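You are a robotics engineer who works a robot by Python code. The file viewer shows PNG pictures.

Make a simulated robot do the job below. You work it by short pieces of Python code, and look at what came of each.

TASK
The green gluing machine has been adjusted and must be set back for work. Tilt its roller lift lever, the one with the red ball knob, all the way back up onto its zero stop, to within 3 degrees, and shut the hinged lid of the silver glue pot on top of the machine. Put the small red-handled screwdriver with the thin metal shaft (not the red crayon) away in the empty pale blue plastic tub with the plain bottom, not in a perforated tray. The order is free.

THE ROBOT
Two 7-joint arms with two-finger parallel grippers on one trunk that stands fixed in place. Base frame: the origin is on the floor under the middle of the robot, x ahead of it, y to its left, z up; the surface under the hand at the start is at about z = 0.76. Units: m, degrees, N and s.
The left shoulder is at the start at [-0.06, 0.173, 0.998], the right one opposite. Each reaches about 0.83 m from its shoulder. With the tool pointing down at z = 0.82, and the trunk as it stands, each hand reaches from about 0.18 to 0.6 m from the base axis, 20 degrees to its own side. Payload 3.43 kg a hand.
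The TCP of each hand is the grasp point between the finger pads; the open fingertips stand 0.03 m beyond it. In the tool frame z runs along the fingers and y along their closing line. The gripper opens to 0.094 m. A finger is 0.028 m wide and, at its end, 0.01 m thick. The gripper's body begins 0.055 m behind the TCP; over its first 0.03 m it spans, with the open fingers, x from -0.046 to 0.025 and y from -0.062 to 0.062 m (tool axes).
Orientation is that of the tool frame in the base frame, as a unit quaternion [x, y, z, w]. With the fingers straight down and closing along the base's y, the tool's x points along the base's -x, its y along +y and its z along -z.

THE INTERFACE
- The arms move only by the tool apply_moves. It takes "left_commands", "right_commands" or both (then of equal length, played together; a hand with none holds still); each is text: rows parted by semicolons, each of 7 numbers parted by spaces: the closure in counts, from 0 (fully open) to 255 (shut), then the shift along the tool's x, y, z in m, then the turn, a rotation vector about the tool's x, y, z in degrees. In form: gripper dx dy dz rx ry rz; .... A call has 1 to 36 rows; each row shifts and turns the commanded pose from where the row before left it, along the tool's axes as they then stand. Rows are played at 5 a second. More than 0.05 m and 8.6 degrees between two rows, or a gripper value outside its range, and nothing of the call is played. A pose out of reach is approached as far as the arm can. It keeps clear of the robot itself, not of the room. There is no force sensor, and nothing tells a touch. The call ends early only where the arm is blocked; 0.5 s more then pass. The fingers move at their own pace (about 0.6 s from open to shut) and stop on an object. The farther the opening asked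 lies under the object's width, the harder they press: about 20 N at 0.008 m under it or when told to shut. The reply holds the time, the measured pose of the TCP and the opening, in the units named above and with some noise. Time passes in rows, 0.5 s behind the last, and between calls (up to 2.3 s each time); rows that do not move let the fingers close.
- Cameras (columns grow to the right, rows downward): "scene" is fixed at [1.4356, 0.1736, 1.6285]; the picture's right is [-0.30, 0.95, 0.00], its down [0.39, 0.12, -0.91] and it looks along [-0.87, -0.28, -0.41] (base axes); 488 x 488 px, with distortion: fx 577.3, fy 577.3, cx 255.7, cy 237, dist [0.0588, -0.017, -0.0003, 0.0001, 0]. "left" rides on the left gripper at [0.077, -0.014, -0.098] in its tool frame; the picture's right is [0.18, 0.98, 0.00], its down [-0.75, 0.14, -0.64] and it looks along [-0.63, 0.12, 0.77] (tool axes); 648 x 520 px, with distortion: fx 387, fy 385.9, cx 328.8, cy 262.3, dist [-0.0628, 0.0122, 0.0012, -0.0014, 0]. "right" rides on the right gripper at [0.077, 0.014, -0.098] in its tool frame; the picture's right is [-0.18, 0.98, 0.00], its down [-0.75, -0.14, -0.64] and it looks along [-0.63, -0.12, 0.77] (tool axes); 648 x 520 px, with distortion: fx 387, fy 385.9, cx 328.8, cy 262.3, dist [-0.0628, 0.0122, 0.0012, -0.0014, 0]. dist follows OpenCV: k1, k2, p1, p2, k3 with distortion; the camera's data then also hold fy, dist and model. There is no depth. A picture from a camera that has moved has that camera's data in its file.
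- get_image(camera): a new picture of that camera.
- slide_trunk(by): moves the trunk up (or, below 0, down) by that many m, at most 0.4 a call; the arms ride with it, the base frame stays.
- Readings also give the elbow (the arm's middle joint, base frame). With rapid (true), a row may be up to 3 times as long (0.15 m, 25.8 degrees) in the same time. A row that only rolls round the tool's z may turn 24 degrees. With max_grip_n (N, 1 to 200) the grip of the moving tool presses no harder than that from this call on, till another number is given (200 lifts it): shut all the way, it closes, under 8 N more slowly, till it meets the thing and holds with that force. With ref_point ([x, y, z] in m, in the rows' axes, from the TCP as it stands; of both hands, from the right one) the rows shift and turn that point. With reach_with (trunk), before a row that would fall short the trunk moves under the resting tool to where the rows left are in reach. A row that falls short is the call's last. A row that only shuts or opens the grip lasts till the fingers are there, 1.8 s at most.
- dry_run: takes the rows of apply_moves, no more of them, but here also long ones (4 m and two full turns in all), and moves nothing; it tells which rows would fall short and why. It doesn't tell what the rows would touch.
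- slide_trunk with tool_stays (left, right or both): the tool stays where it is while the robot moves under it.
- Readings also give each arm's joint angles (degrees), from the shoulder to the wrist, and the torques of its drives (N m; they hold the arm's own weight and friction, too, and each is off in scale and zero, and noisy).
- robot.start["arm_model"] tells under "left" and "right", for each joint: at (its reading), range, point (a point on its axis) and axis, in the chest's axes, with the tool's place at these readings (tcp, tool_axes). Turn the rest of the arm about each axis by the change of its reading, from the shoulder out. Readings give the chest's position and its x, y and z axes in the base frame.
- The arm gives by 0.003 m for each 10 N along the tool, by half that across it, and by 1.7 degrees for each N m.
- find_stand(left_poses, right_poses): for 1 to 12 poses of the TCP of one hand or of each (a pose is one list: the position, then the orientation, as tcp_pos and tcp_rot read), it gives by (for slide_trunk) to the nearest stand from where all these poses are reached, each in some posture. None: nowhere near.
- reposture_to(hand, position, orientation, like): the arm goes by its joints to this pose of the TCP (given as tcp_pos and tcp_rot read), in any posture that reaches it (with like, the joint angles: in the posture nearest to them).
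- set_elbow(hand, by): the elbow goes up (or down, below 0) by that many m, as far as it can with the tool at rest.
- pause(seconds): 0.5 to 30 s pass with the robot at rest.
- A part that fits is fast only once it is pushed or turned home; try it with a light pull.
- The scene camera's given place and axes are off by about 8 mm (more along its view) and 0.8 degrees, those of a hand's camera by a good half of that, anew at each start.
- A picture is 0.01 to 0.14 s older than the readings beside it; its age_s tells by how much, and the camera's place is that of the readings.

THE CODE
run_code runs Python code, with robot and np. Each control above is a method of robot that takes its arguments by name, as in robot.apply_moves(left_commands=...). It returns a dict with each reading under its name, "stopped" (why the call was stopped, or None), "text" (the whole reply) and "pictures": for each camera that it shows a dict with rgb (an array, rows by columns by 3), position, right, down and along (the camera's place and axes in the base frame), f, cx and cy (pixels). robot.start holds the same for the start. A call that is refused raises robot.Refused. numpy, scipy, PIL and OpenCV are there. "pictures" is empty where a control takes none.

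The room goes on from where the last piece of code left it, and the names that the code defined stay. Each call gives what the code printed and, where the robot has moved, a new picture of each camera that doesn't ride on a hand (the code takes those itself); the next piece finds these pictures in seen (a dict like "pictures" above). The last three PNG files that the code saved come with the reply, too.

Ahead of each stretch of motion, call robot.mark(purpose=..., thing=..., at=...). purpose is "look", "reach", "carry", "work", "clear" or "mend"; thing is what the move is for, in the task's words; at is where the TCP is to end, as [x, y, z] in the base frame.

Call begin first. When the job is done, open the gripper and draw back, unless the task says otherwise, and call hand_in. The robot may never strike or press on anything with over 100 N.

Request:
begin()

```text
The code runs in /workdir/runs/start0.
clock: 0.0
left_tcp_pos: [0.2933, 0.1727, 1.2003]
left_tcp_rot: [0.0, 1.0, 0.0, 0.0]
left_finger_gap: 0.0939
left_joint angles: [-27.8, 2.4, 0.6, 73.4, -22.4, 105.0, 21.2]
left_joint torques: [-2.79, -6.83, 2.26, -5.8, 0.09, 0.08, -0.05]
left_elbow: [0.027, 0.2632, 1.2995]
right_tcp_pos: [-0.0541, -0.446, 1.2012]
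right_tcp_rot: [0.0, 1.0, 0.0, 0.0]
right_finger_gap: 0.0943
right_joint angles: [79.8, -29.4, -12.9, 89.6, 3.0, 99.5, -92.7]
right_joint torques: [-0.04, -5.75, 0.08, -5.98, -0.03, -0.09, 0.05]
right_elbow: [-0.042, -0.1624, 1.32]
trunk travel left (down, up): [-0.275, 0.06]
chest position: [-0.0892, -0.0001, 1.0019]
chest axes: [[0.9891, 0.0, -0.1472], [0.0, 1.0, 0.0], [0.1472, 0.0, 0.9891]]
at 0 s; pictures: scene
```

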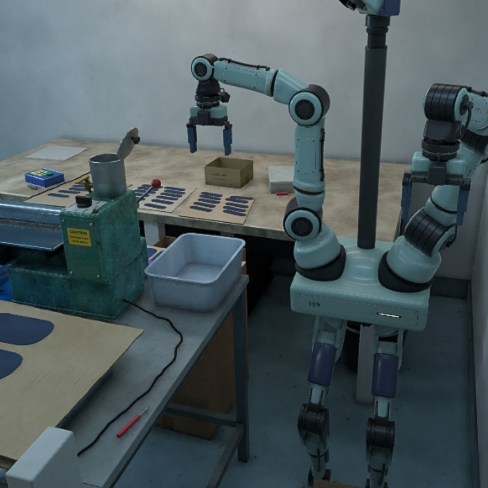

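```python
from PIL import Image
import cv2, json
print(robot.start.keys())
for k,v in robot.start.items():
    if k not in('pictures',): print(k, v)
pics={}
for c in ['scene','left','right']:
    r=robot.get_image(camera=c)
    p=r['pictures'][c]
    pics[c]=p
    print(c,{k:v for k,v in p.items() if k!='rgb'})
    im=Image.fromarray(p['rgb'])
    if c=='scene': im=im.resize((1464,1464),Image.LANCZOS)
    else: im=im.resize((1296,1040),Image.LANCZOS)
    im.save(c+'.png')
```

```text
dict_keys(['stopped', 'text', 'clock', 'left_tcp_pos', 'left_tcp_rot', 'left_finger_gap', 'left_joint angles', 'left_joint torques', 'left_elbow', 'right_tcp_pos', 'right_tcp_rot', 'right_finger_gap', 'right_joint angles', 'right_joint torques', 'right_elbow', 'trunk travel left (down, up)', 'chest position', 'chest axes', 'pictures', 'arm_model'])
stopped None
text clock: 0.0
left_tcp_pos: [0.2933, 0.1727, 1.2003]
left_tcp_rot: [0.0, 1.0, 0.0, 0.0]
left_finger_gap: 0.0939
left_joint angles: [-27.8, 2.4, 0.6, 73.4, -22.4, 105.0, 21.2]
left_joint torques: [-2.79, -6.83, 2.26, -5.8, 0.09, 0.08, -0.05]
left_elbow: [0.027, 0.2632, 1.2995]
right_tcp_pos: [-0.0541, -0.446, 1.2012]
right_tcp_rot: [0.0, 1.0, 0.0, 0.0]
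right_finger_gap: 0.0943
right_joint angles: [79.8, -29.4, -12.9, 89.6, 3.0, 99.5, -92.7]
right_joint torques: [-0.04, -5.75, 0.08, -5.98, -0.03, -0.09, 0.05]
right_elbow: [-0.042, -0.1624, 1.32]
trunk travel left (down, up): [-0.275, 0.06]
chest position: [-0.0892, -0.0001, 1.0019]
chest axes: [[0.9891, 0.0, -0.1472], [0.0, 1.0, 0.0], [0.1472, 0.0, 0.9891]]
clock 0.0
left_tcp_pos [0.2933, 0.1727, 1.2003]
left_tcp_rot [0.0, 1.0, 0.0, 0.0]
left_finger_gap 0.0939
left_joint angles [-27.8, 2.4, 0.6, 73.4, -22.4, 105.0, 21.2]
left_joint torques [-2.79, -6.83, 2.26, -5.8, 0.09, 0.08, -0.05]
left_elbow [0.027, 0.2632, 1.2995]
right_tcp_pos [-0.0541, -0.446, 1.2012]
right_tcp_rot [0.0, 1.0, 0.0, 0.0]
right_finger_gap 0.0943
right_joint angles [79.8, -29.4, -12.9, 89.6, 3.0, 99.5, -92.7]
right_joint torques [-0.04, -5.75, 0.08, -5.98, -0.03, -0.09, 0.05]
right_elbow [-0.042, -0.1624, 1.32]
trunk travel left (down, up) [-0.275, 0.06]
chest position [-0.0892, -0.0001, 1.0019]
chest axes [[0.9891, 0.0, -0.1472], [0.0, 1.0, 0.0], [0.1472, 0.0, 0.9891]]
arm_model {'left': {'at': [-27.84, 2.38, 0.59, 73.4, -22.44, 105.03, 21.19], 'range': [[-129.0, 129.0], [-84.0, 118.0], [-147.0, 147.0], [2.0, 147.0], [-164.0, 164.0], [-115.0, 115.0], [-172.0, 172.0]], 'point': [[0.03, 0.1192, -0.1485], [0.03, 0.1734, 0.0], [0.0336, 0.2048, 0.0914], [0.073, 0.2617, 0.3091], [0.1466, 0.2441, 0.3771], [0.3191, 0.1735, 0.4558], [0.3294, 0.1734, 0.3866]], 'axis': [[0.0, 0.3429, 0.9394], [0.4671, 0.8306, -0.3032], [-0.0368, -0.3244, -0.9452], [0.4761, 0.826, -0.302], [-0.8525, 0.3492, -0.389], [0.3576, 0.9324, 0.0531], [-0.147, 0.0001, 0.9891]], 'slides': [False, False, False, False, False, False, False], 'tcp': [0.3492, 0.1734, 0.253], 'tool_axes': [[-0.9891, 0.0001, -0.147], [0.0001, 1.0, -0.0001], [0.147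, -0.0001, -0.9891]]}, 'right': {'at': [79.8, -29.38, -12.9, 89.56, 2.96, 99.51, -92.69], 'range': [[-129.0, 129.0], [-84.0, 118.0], [-147.0, 147.0], [2.0, 147.0], [-164.0, 164.0], [-115.0, 115.0], [-172.0, 172.0]], 'point': [[0.03, -0.1192, -0.1485], [0.03, -0.1734, 0.0], [0.0216, -0.1585, 0.0952], [-0.0005, -0.1585, 0.3226], [-0.0102, -0.2466, 0.3724], [-0.0244, -0.446, 0.4041], [-0.0141, -0.4459, 0.3348]], 'axis': [[0.0, 0.3429, -0.9394], [0.9842, 0.1664, 0.0607], [-0.0869, 0.1549, 0.9841], [0.9938, -0.0553, 0.0965], [-0.07, -0.9852, 0.1566], [0.988, -0.0468, 0.1471], [0.1472, 0.0001, -0.9891]], 'slides': [False, False, False, False, False, False, False], 'tcp': [0.0058, -0.4459, 0.2013], 'tool_axes': [[-0.9891, -0.0001, -0.1472], [-0.0001, 1.0, 0.0], [0.1472, 0.0001, -0.9891]]}}
scene {'position': array([1.4356, 0.1736, 1.6285]), 'right': array([-0.3036,  0.9528,  0.    ]), 'down': array([ 0.389 ,  0.1239, -0.9129]), 'along': array([-0.8698, -0.2772, -0.4082]), 'f': 577.3, 'cx': 255.7, 'cy': 237.0, 'fy': 577.3, 'dist': array([ 0.0588, -0.017 , -0.0003,  0.0001,  0.    ]), 'model': 'radial', 'age_s': 0.05}
left {'position': array([0.2169, 0.1584, 1.2977]), 'right': array([-0.1843,  0.9828,  0.0016]), 'down': array([0.7538, 0.1403, 0.642 ]), 'along': array([ 0.6307,  0.1195, -0.7667]), 'f': 387.0, 'cx': 328.8, 'cy': 262.3, 'fy': 385.9, 'dist': array([-0.0628,  0.0122,  0.0012, -0.0014,  0.    ]), 'model': 'radial', 'age_s': 0.051}
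right {'position': array([-0.131 , -0.4313,  1.2983]), 'right': array([ 1.849e-01,  9.827e-01, -5.000e-04]), 'down': array([ 0.754 , -0.1415,  0.6414]), 'along': array([ 0.6303, -0.1191, -0.7672]), 'f': 387.0, 'cx': 328.8, 'cy': 262.3, 'fy': 385.9, 'dist': array([-0.0628,  0.0122,  0.0012, -0.0014,  0.    ]), 'model': 'radial', 'age_s': 0.049}
at 0 s; pictures: scene.png, left.png, right.png
```

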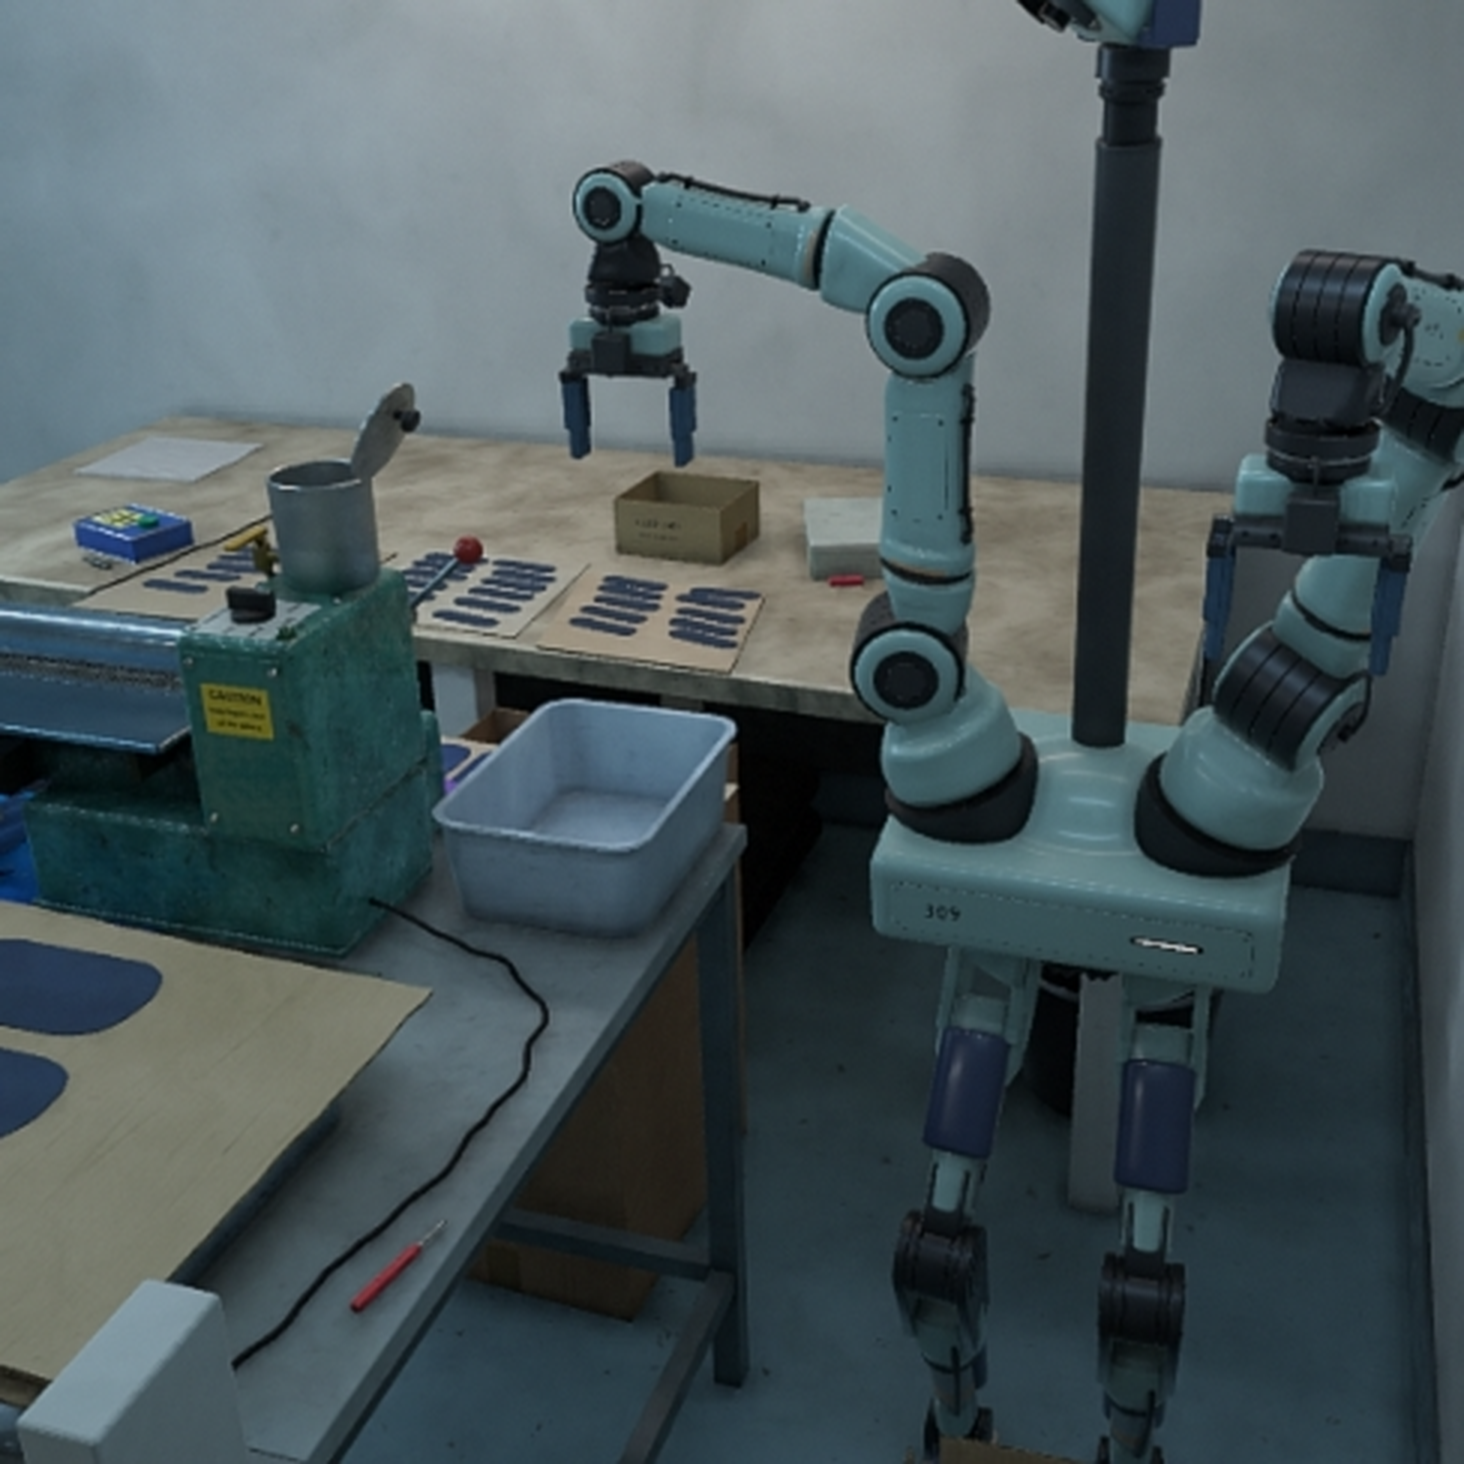

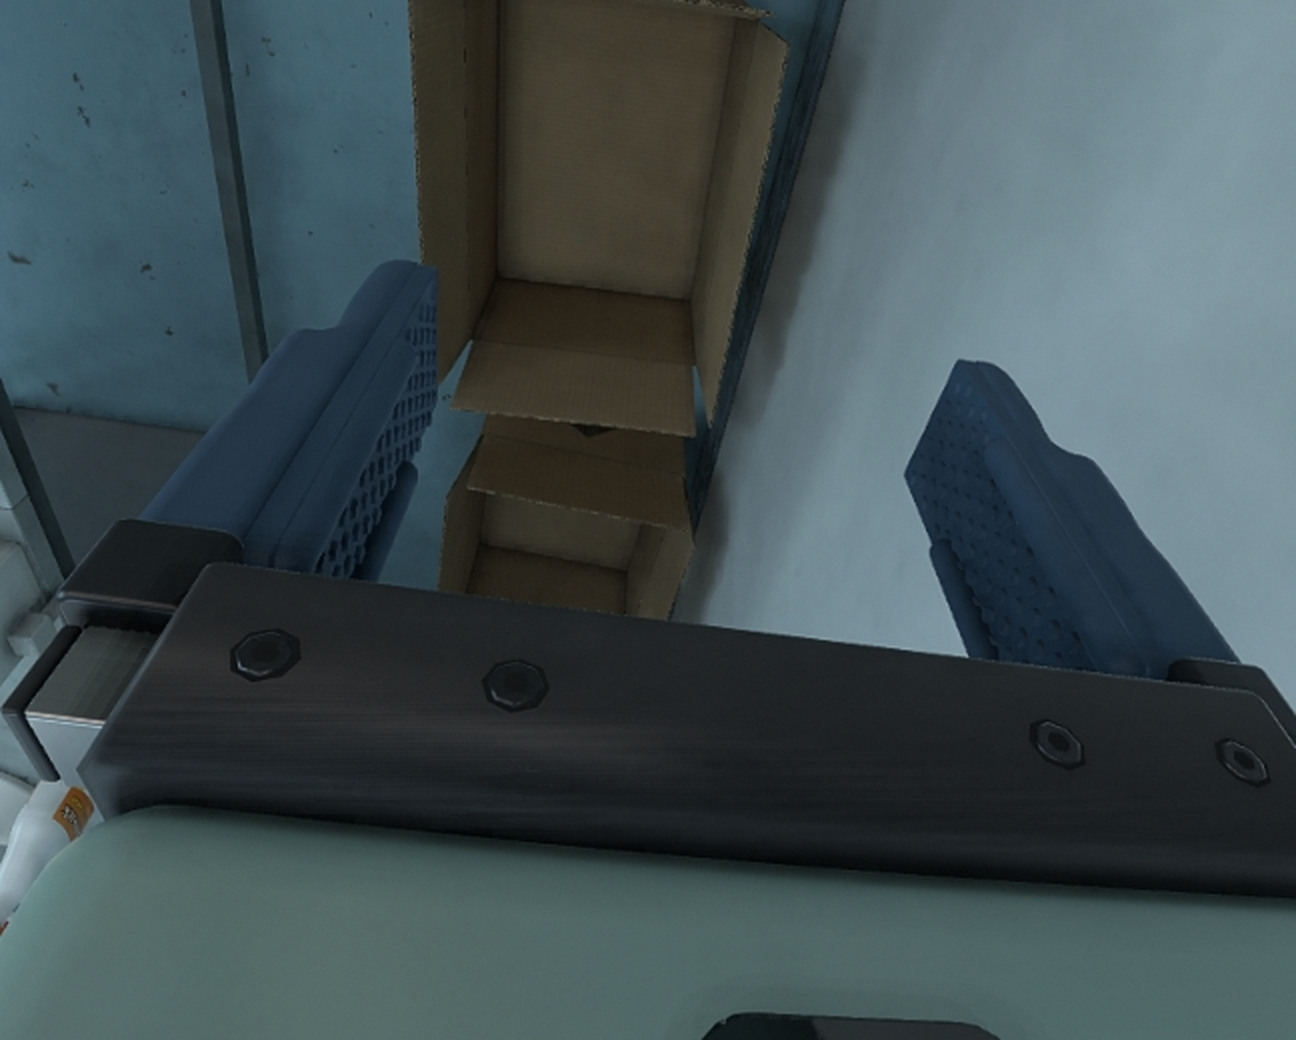

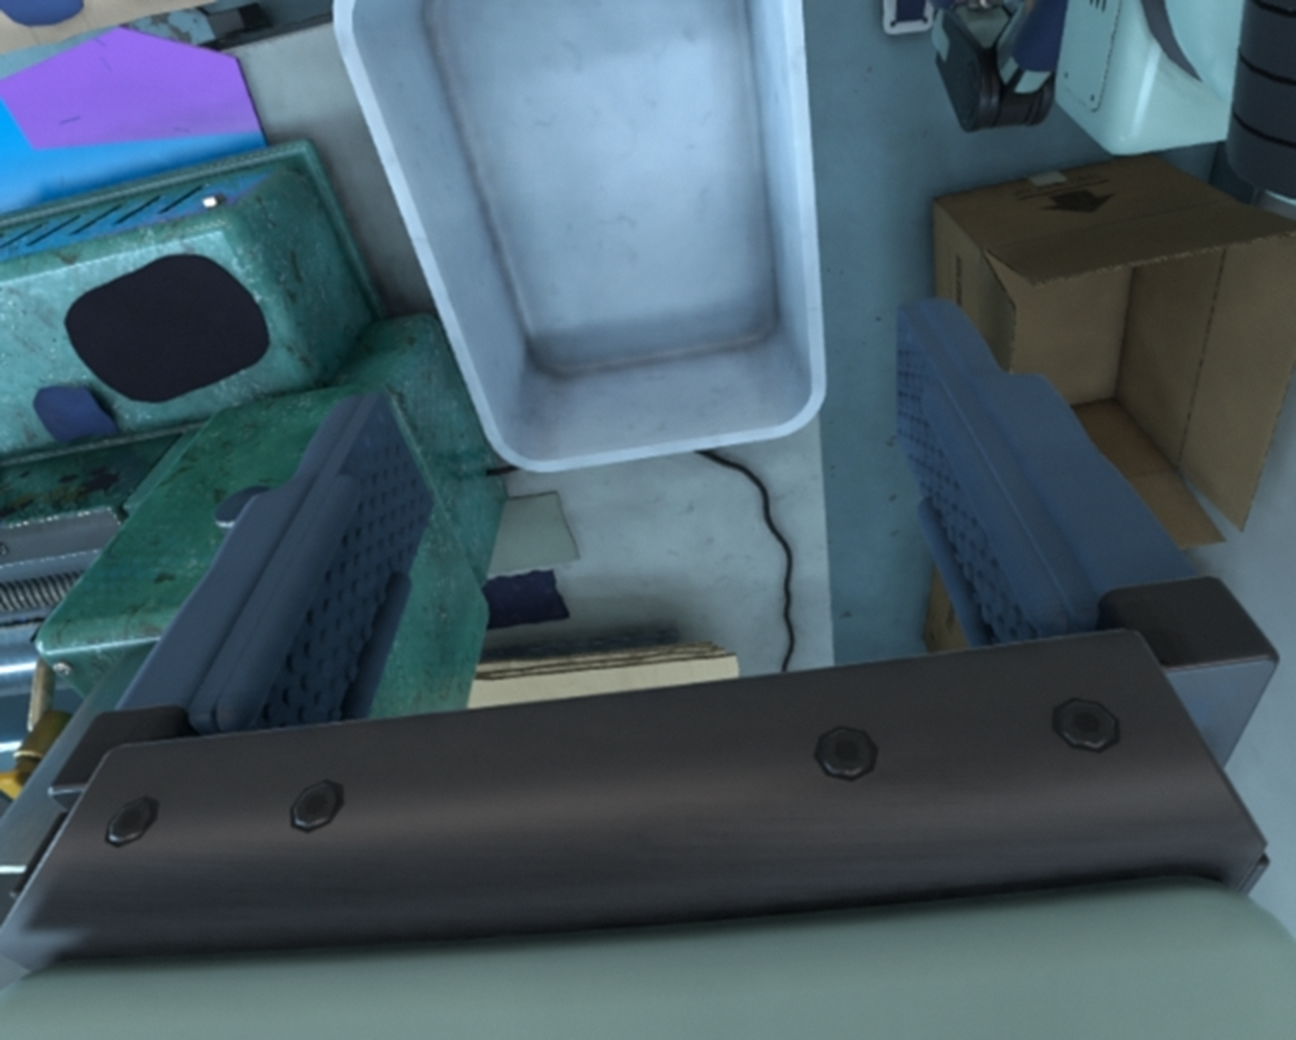

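```python
from scipy.spatial.transform import Rotation as Rot
np.set_printoptions(precision=4,suppress=True)
def K(p): return np.array([[p['f'],0,p['cx']],[0,p.get('fy',p['f']),p['cy']],[0,0,1.]])
def Rc(p):
    M=np.stack([p['right'],p['down'],p['along']],1)
    u,s,vt=np.linalg.svd(M); return u@vt
def ray(p,u,v):
    x=cv2.undistortPointsIter(np.array([[[u,v]]],float),K(p),np.array(p['dist']),None,None,(3,100,1e-9))[0,0]
    d=Rc(p)@np.array([x[0],x[1],1.]); return np.array(p['position']),d/np.linalg.norm(d)
def onz(p,u,v,z):
    o,d=ray(p,u,v); return o+d*(z-o[2])/d[2]
def proj(p,X):
    X=np.atleast_2d(np.array(X,float))
    Xc=(X-p['position'])@Rc(p)
    uv,_=cv2.projectPoints(Xc,np.zeros(3),np.zeros(3),K(p),np.array(p['dist']))
    return uv[:,0].squeeze()
def tri(obs):
    A=np.zeros((3,3));b=np.zeros(3)
    for p,u,v in obs:
        o,d=ray(p,u,v);M=np.eye(3)-np.outer(d,d);A+=M;b+=M@o
    X=np.linalg.solve(A,b)
    return X,[np.round(proj(p,X)-[u,v],1) for p,u,v in obs]
def grab(c,n=6):
    ps=[robot.get_image(camera=c)['pictures'][c] for i in range(n)]
    p=dict(ps[-1]); p['rgb']=np.mean([q['rgb'].astype(float) for q in ps],0).round().astype(np.uint8)
    for k in ['position','right','down','along']: p[k]=np.mean([q[k] for q in ps],0)
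    return p
def crop(p,box,s,name,grid=None,gain=1.0,pts=None):
    x0,y0,x1,y1=box
    im=p['rgb'][y0:y1,x0:x1].astype(float)
    im=(255*np.clip(im/255*gain,0,1)**0.85).astype(np.uint8)
    im=cv2.resize(im,None,fx=s,fy=s,interpolation=cv2.INTER_CUBIC)
    if grid:
        for x in range((x0//grid+1)*grid,x1,grid):
            X=int((x-x0+.5)*s); cv2.line(im,(X,0),(X,10),(255,255,0),1); cv2.putText(im,str(x),(X-12,22),0,0.4,(255,255,0),1)
        for y in range((y0//grid+1)*grid,y1,grid):
            Y=int((y-y0+.5)*s); cv2.line(im,(0,Y),(10,Y),(255,255,0),1); cv2.putText(im,str(y),(12,Y+4),0,0.4,(255,255,0),1)
    if pts is not None:
        for u,v in np.atleast_2d(pts):
            cv2.circle(im,(int((u-x0+.5)*s),int((v-y0+.5)*s)),2,(255,0,255),-1)
    Image.fromarray(im).save(name)
S0=grab('scene',10); R0=grab('right',6)
crop(S0,(60,110,190,240),9,'a.png',10,1.3)
crop(S0,(90,380,180,460),12,'b.png',10,1.3)
crop(S0,(0,180,270,340),5,'c.png',10,1.3)
for nm,(u,v) in dict(sd_end=(118.5,434.5),sd_neck=(139,416),sd_tip=(148,407),tabcorner=(248,276),tabedge=(111,487)).items():
    print(nm,onz(S0,u,v,0.76))
print('tub corner near', tri([(S0,147,272),(R0,256,230)]))
print('tub corner near2', tri([(S0,210,284),(R0,408,211)]))
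print('plug', tri([(S0,124,300),(R0,244,235)]))
```

```text
sd_end [ 0.6291 -0.3825  0.76  ]
sd_neck [ 0.5672 -0.3685  0.76  ]
sd_tip [ 0.5357 -0.3634  0.76  ]
tabcorner [-0.116  -0.3467  0.76  ]
tabedge [ 0.7522 -0.3267  0.76  ]
tub corner near (array([ 0.1405, -0.5729,  0.8713]), [array([-3.3, -1.5]), array([ 6.3, -4.4])])
tub corner near2 (array([ 0.1528, -0.3734,  0.8676]), [array([-2.5, -0.2]), array([ 4.8, -2.5])])
plug (array([ 0.1932, -0.6216,  0.8001]), [array([-2.8, -1.3]), array([ 4.4, -3.2])])
at 0 s; pictures: a.png, b.png, c.png
```

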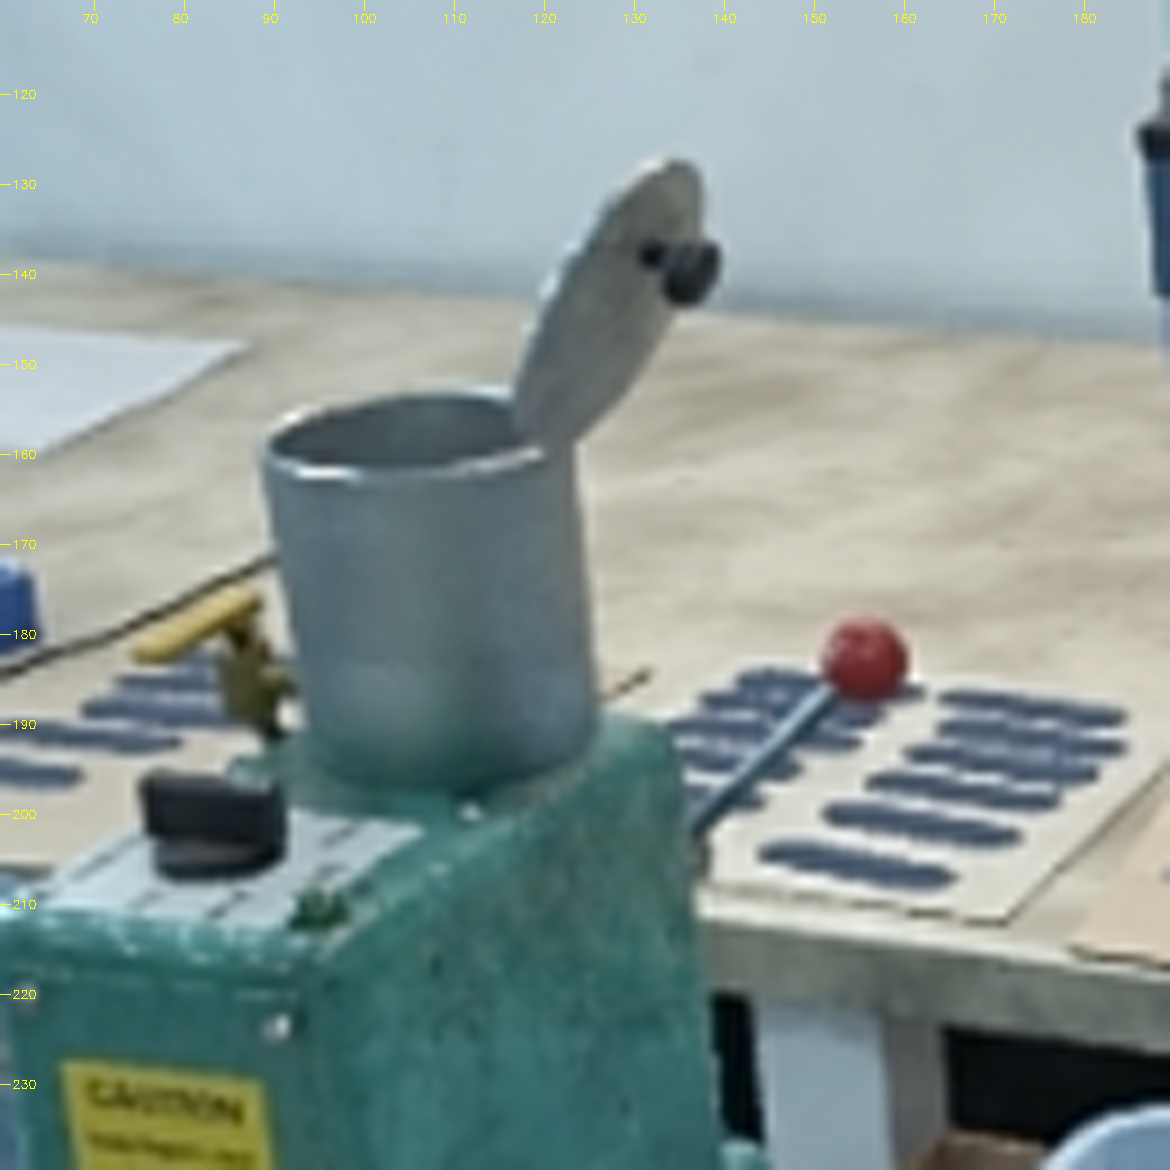

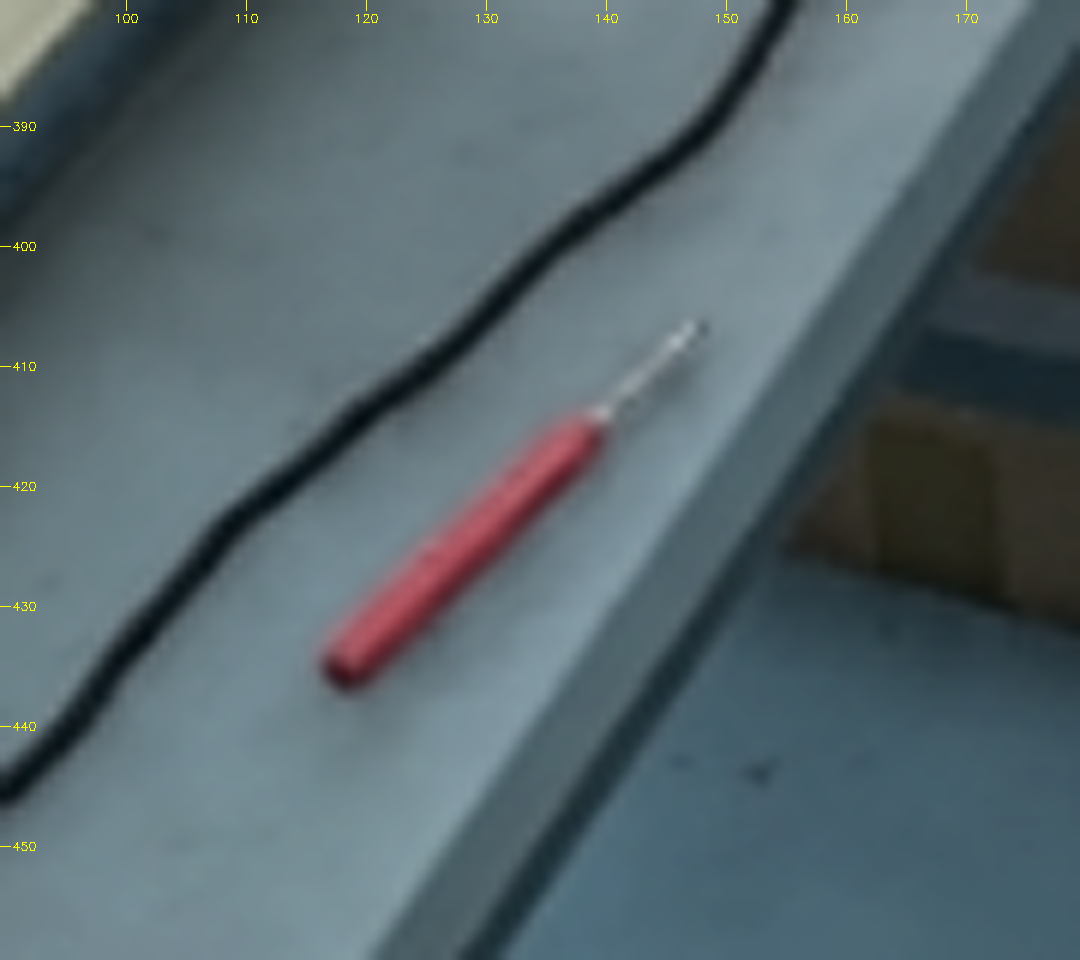

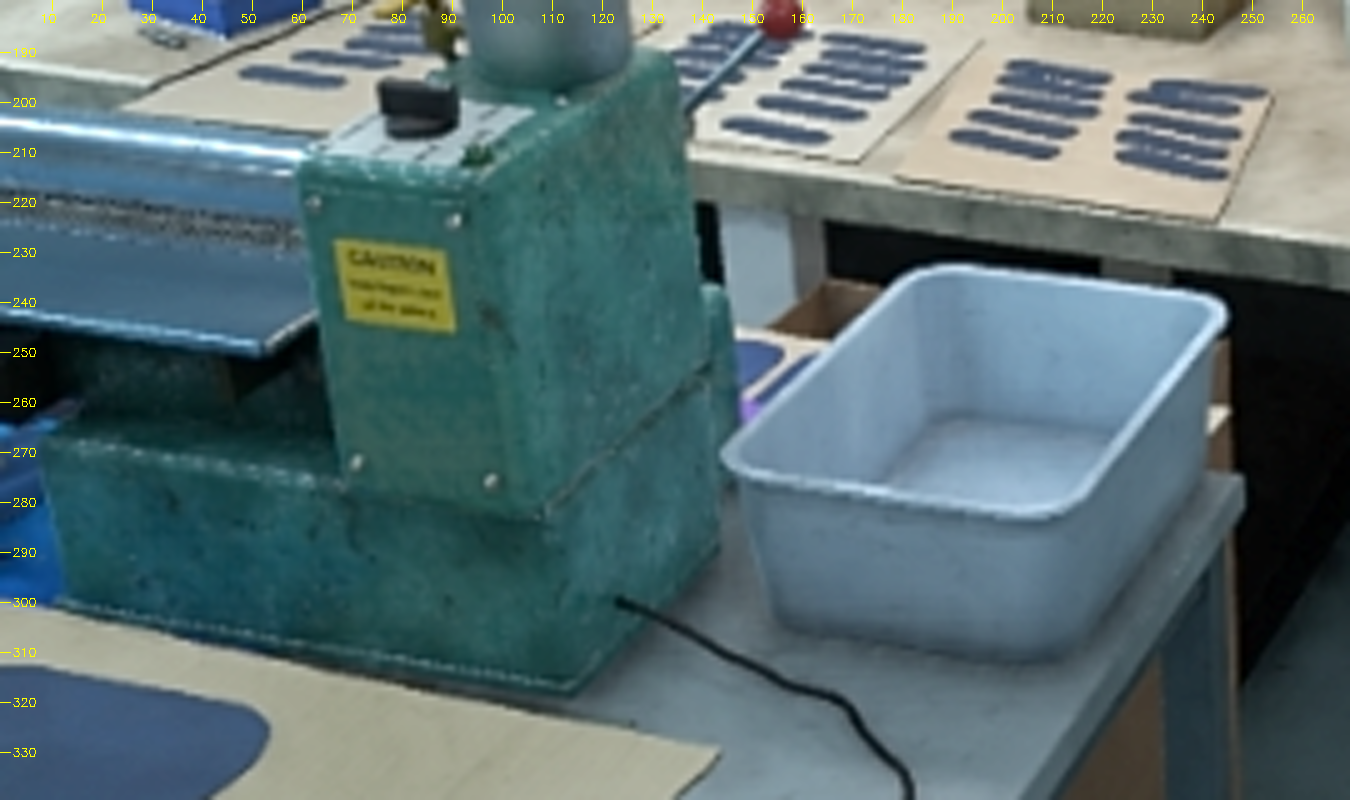

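```python
st=robot.start
pts=[]
for h in ['right','left']:
    t=np.array(st[h+'_tcp_pos'])
    for s in(-1,1):
        pts.append(t+[0,s*0.052,-0.03])
pts=np.array(pts); uv=proj(S0,pts); print(uv)
crop(S0,(175,100,245,170),14,'a.png',10,1.3,pts=uv[:2])
crop(S0,(390,160,480,240),12,'b.png',10,1.6,pts=uv[2:])
crop(R0,(0,140,280,460),4,'c.png',20,1.3)
for z in [0.98,1.0,1.02,1.04,1.06,1.08,1.1]:
    X=onz(S0,155.5,183,z); print(X,proj(R0,X))
```

```text
[[190.6623 151.9866]
 [224.4971 155.093 ]
 [399.3973 221.1962]
 [452.7546 227.1692]]
[-0.2779 -0.7373  0.98  ] [-348.3044 -292.6043]
[-0.225  -0.7092  1.    ] [-186.537  -129.3448]
[-0.1722 -0.6811  1.02  ] [-88.8487 -22.8162]
[-0.1193 -0.653   1.04  ] [-11.8197  65.4849]
[-0.0665 -0.6249  1.06  ] [ 57.8916 146.319 ]
[-0.0136 -0.5968  1.08  ] [123.3553 221.5923]
[ 0.0392 -0.5688  1.1   ] [184.5965 290.956 ]
at 0 s; pictures: a.png, b.png, c.png
```

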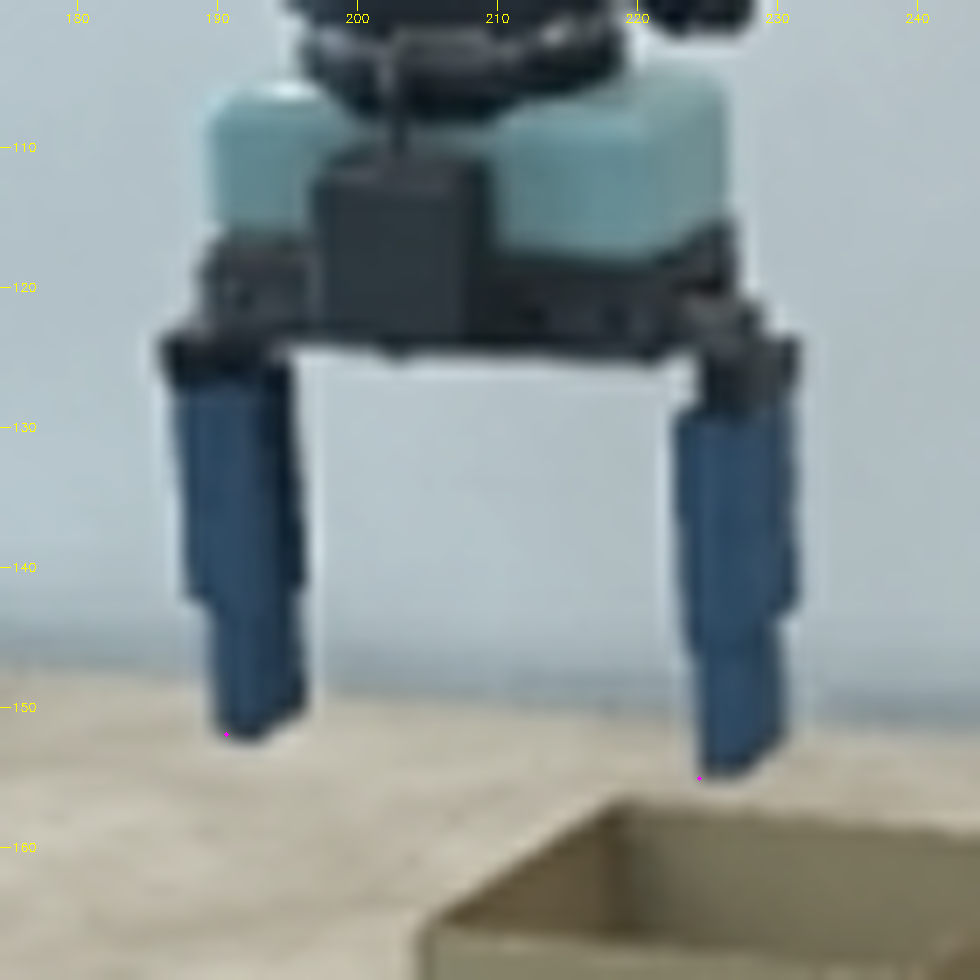

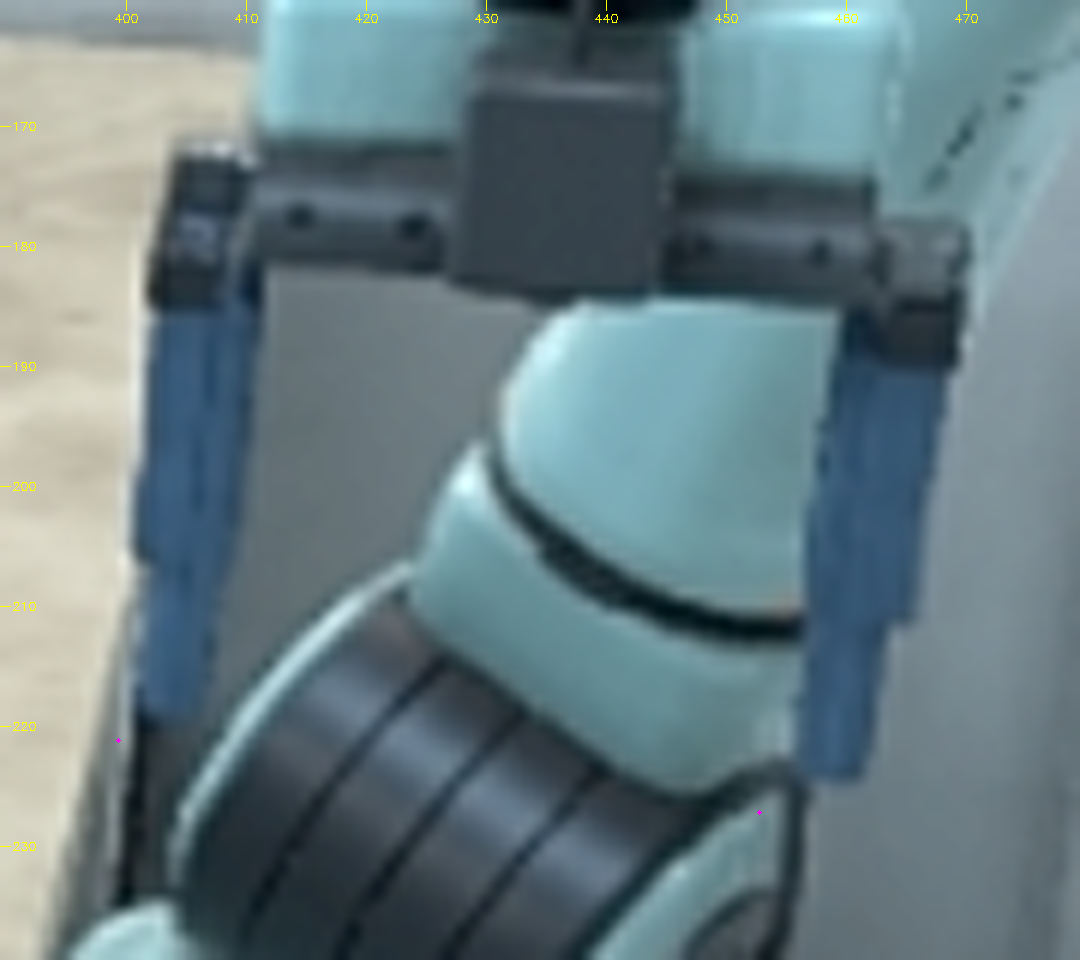

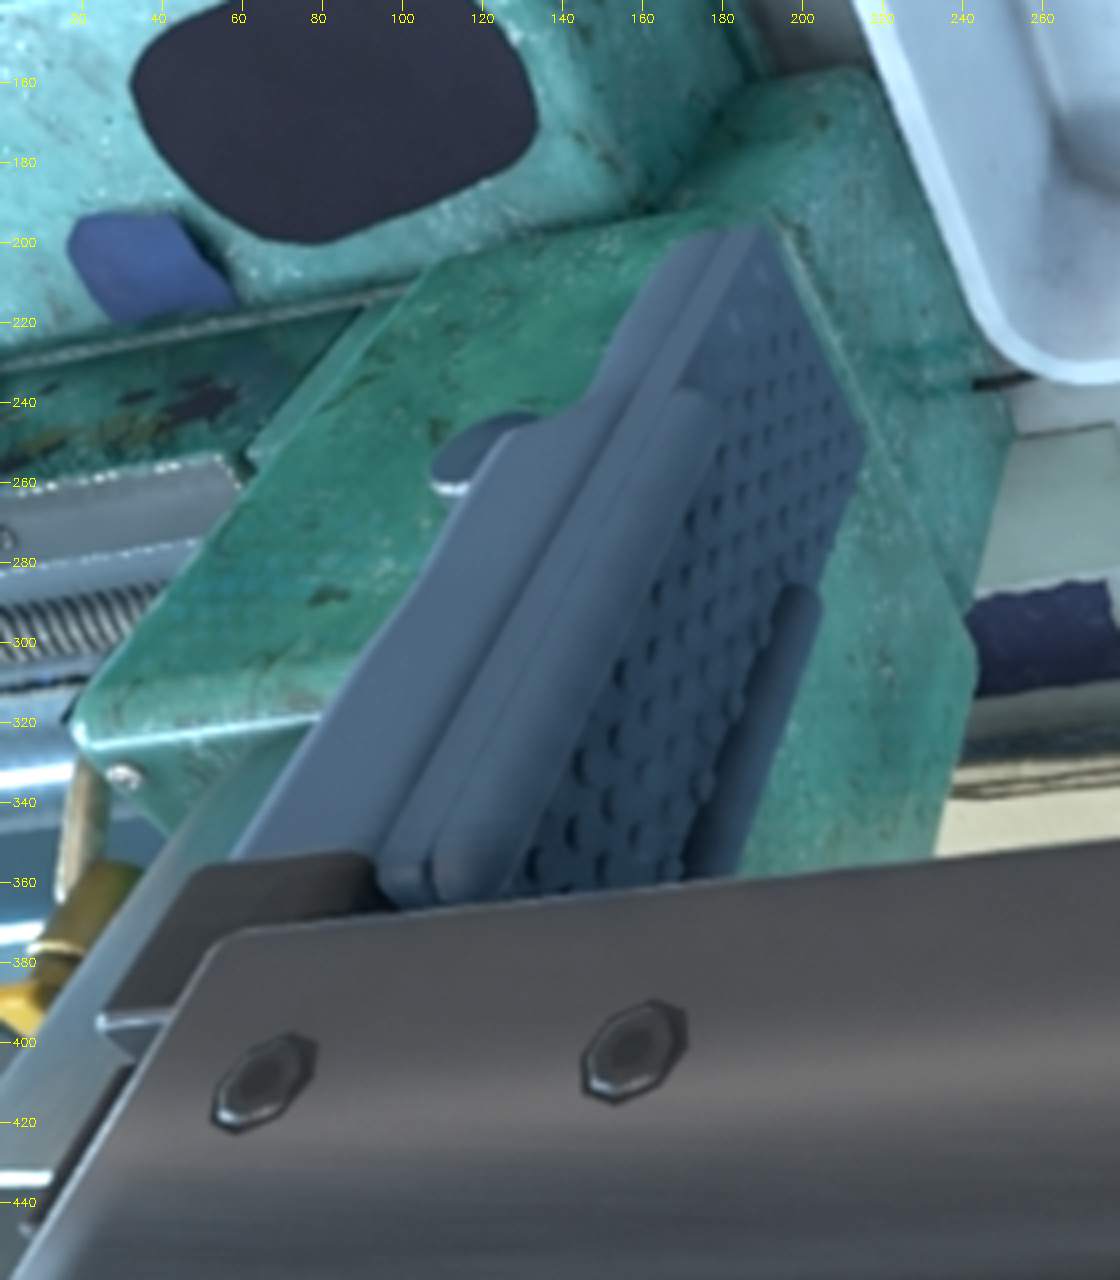

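```python
def pose(r,h='right'):
    return np.array(r[h+'_tcp_pos']),Rot.from_quat(r[h+'_tcp_rot']).as_matrix()
t,Rm=pose(st)
fp=np.array([[sx*0.014,sy*0.047,0.03] for sy in(-1,1) for sx in(-1,1)])
uv=proj(R0,t+fp@Rm.T);print(uv)
crop(R0,(140,130,520,300),4,'a.png',20,1.3,pts=uv)
crop(R0,(140,0,460,340),4,'b.png',20,1.0)
crop(S0,(130,220,260,420),7,'c.png',10,1.3)
```

```text
[[224.7322 252.2503]
 [198.7625 195.1908]
 [452.3463 217.8492]
 [453.1665 151.9183]]
at 0 s; pictures: a.png, b.png, c.png
```

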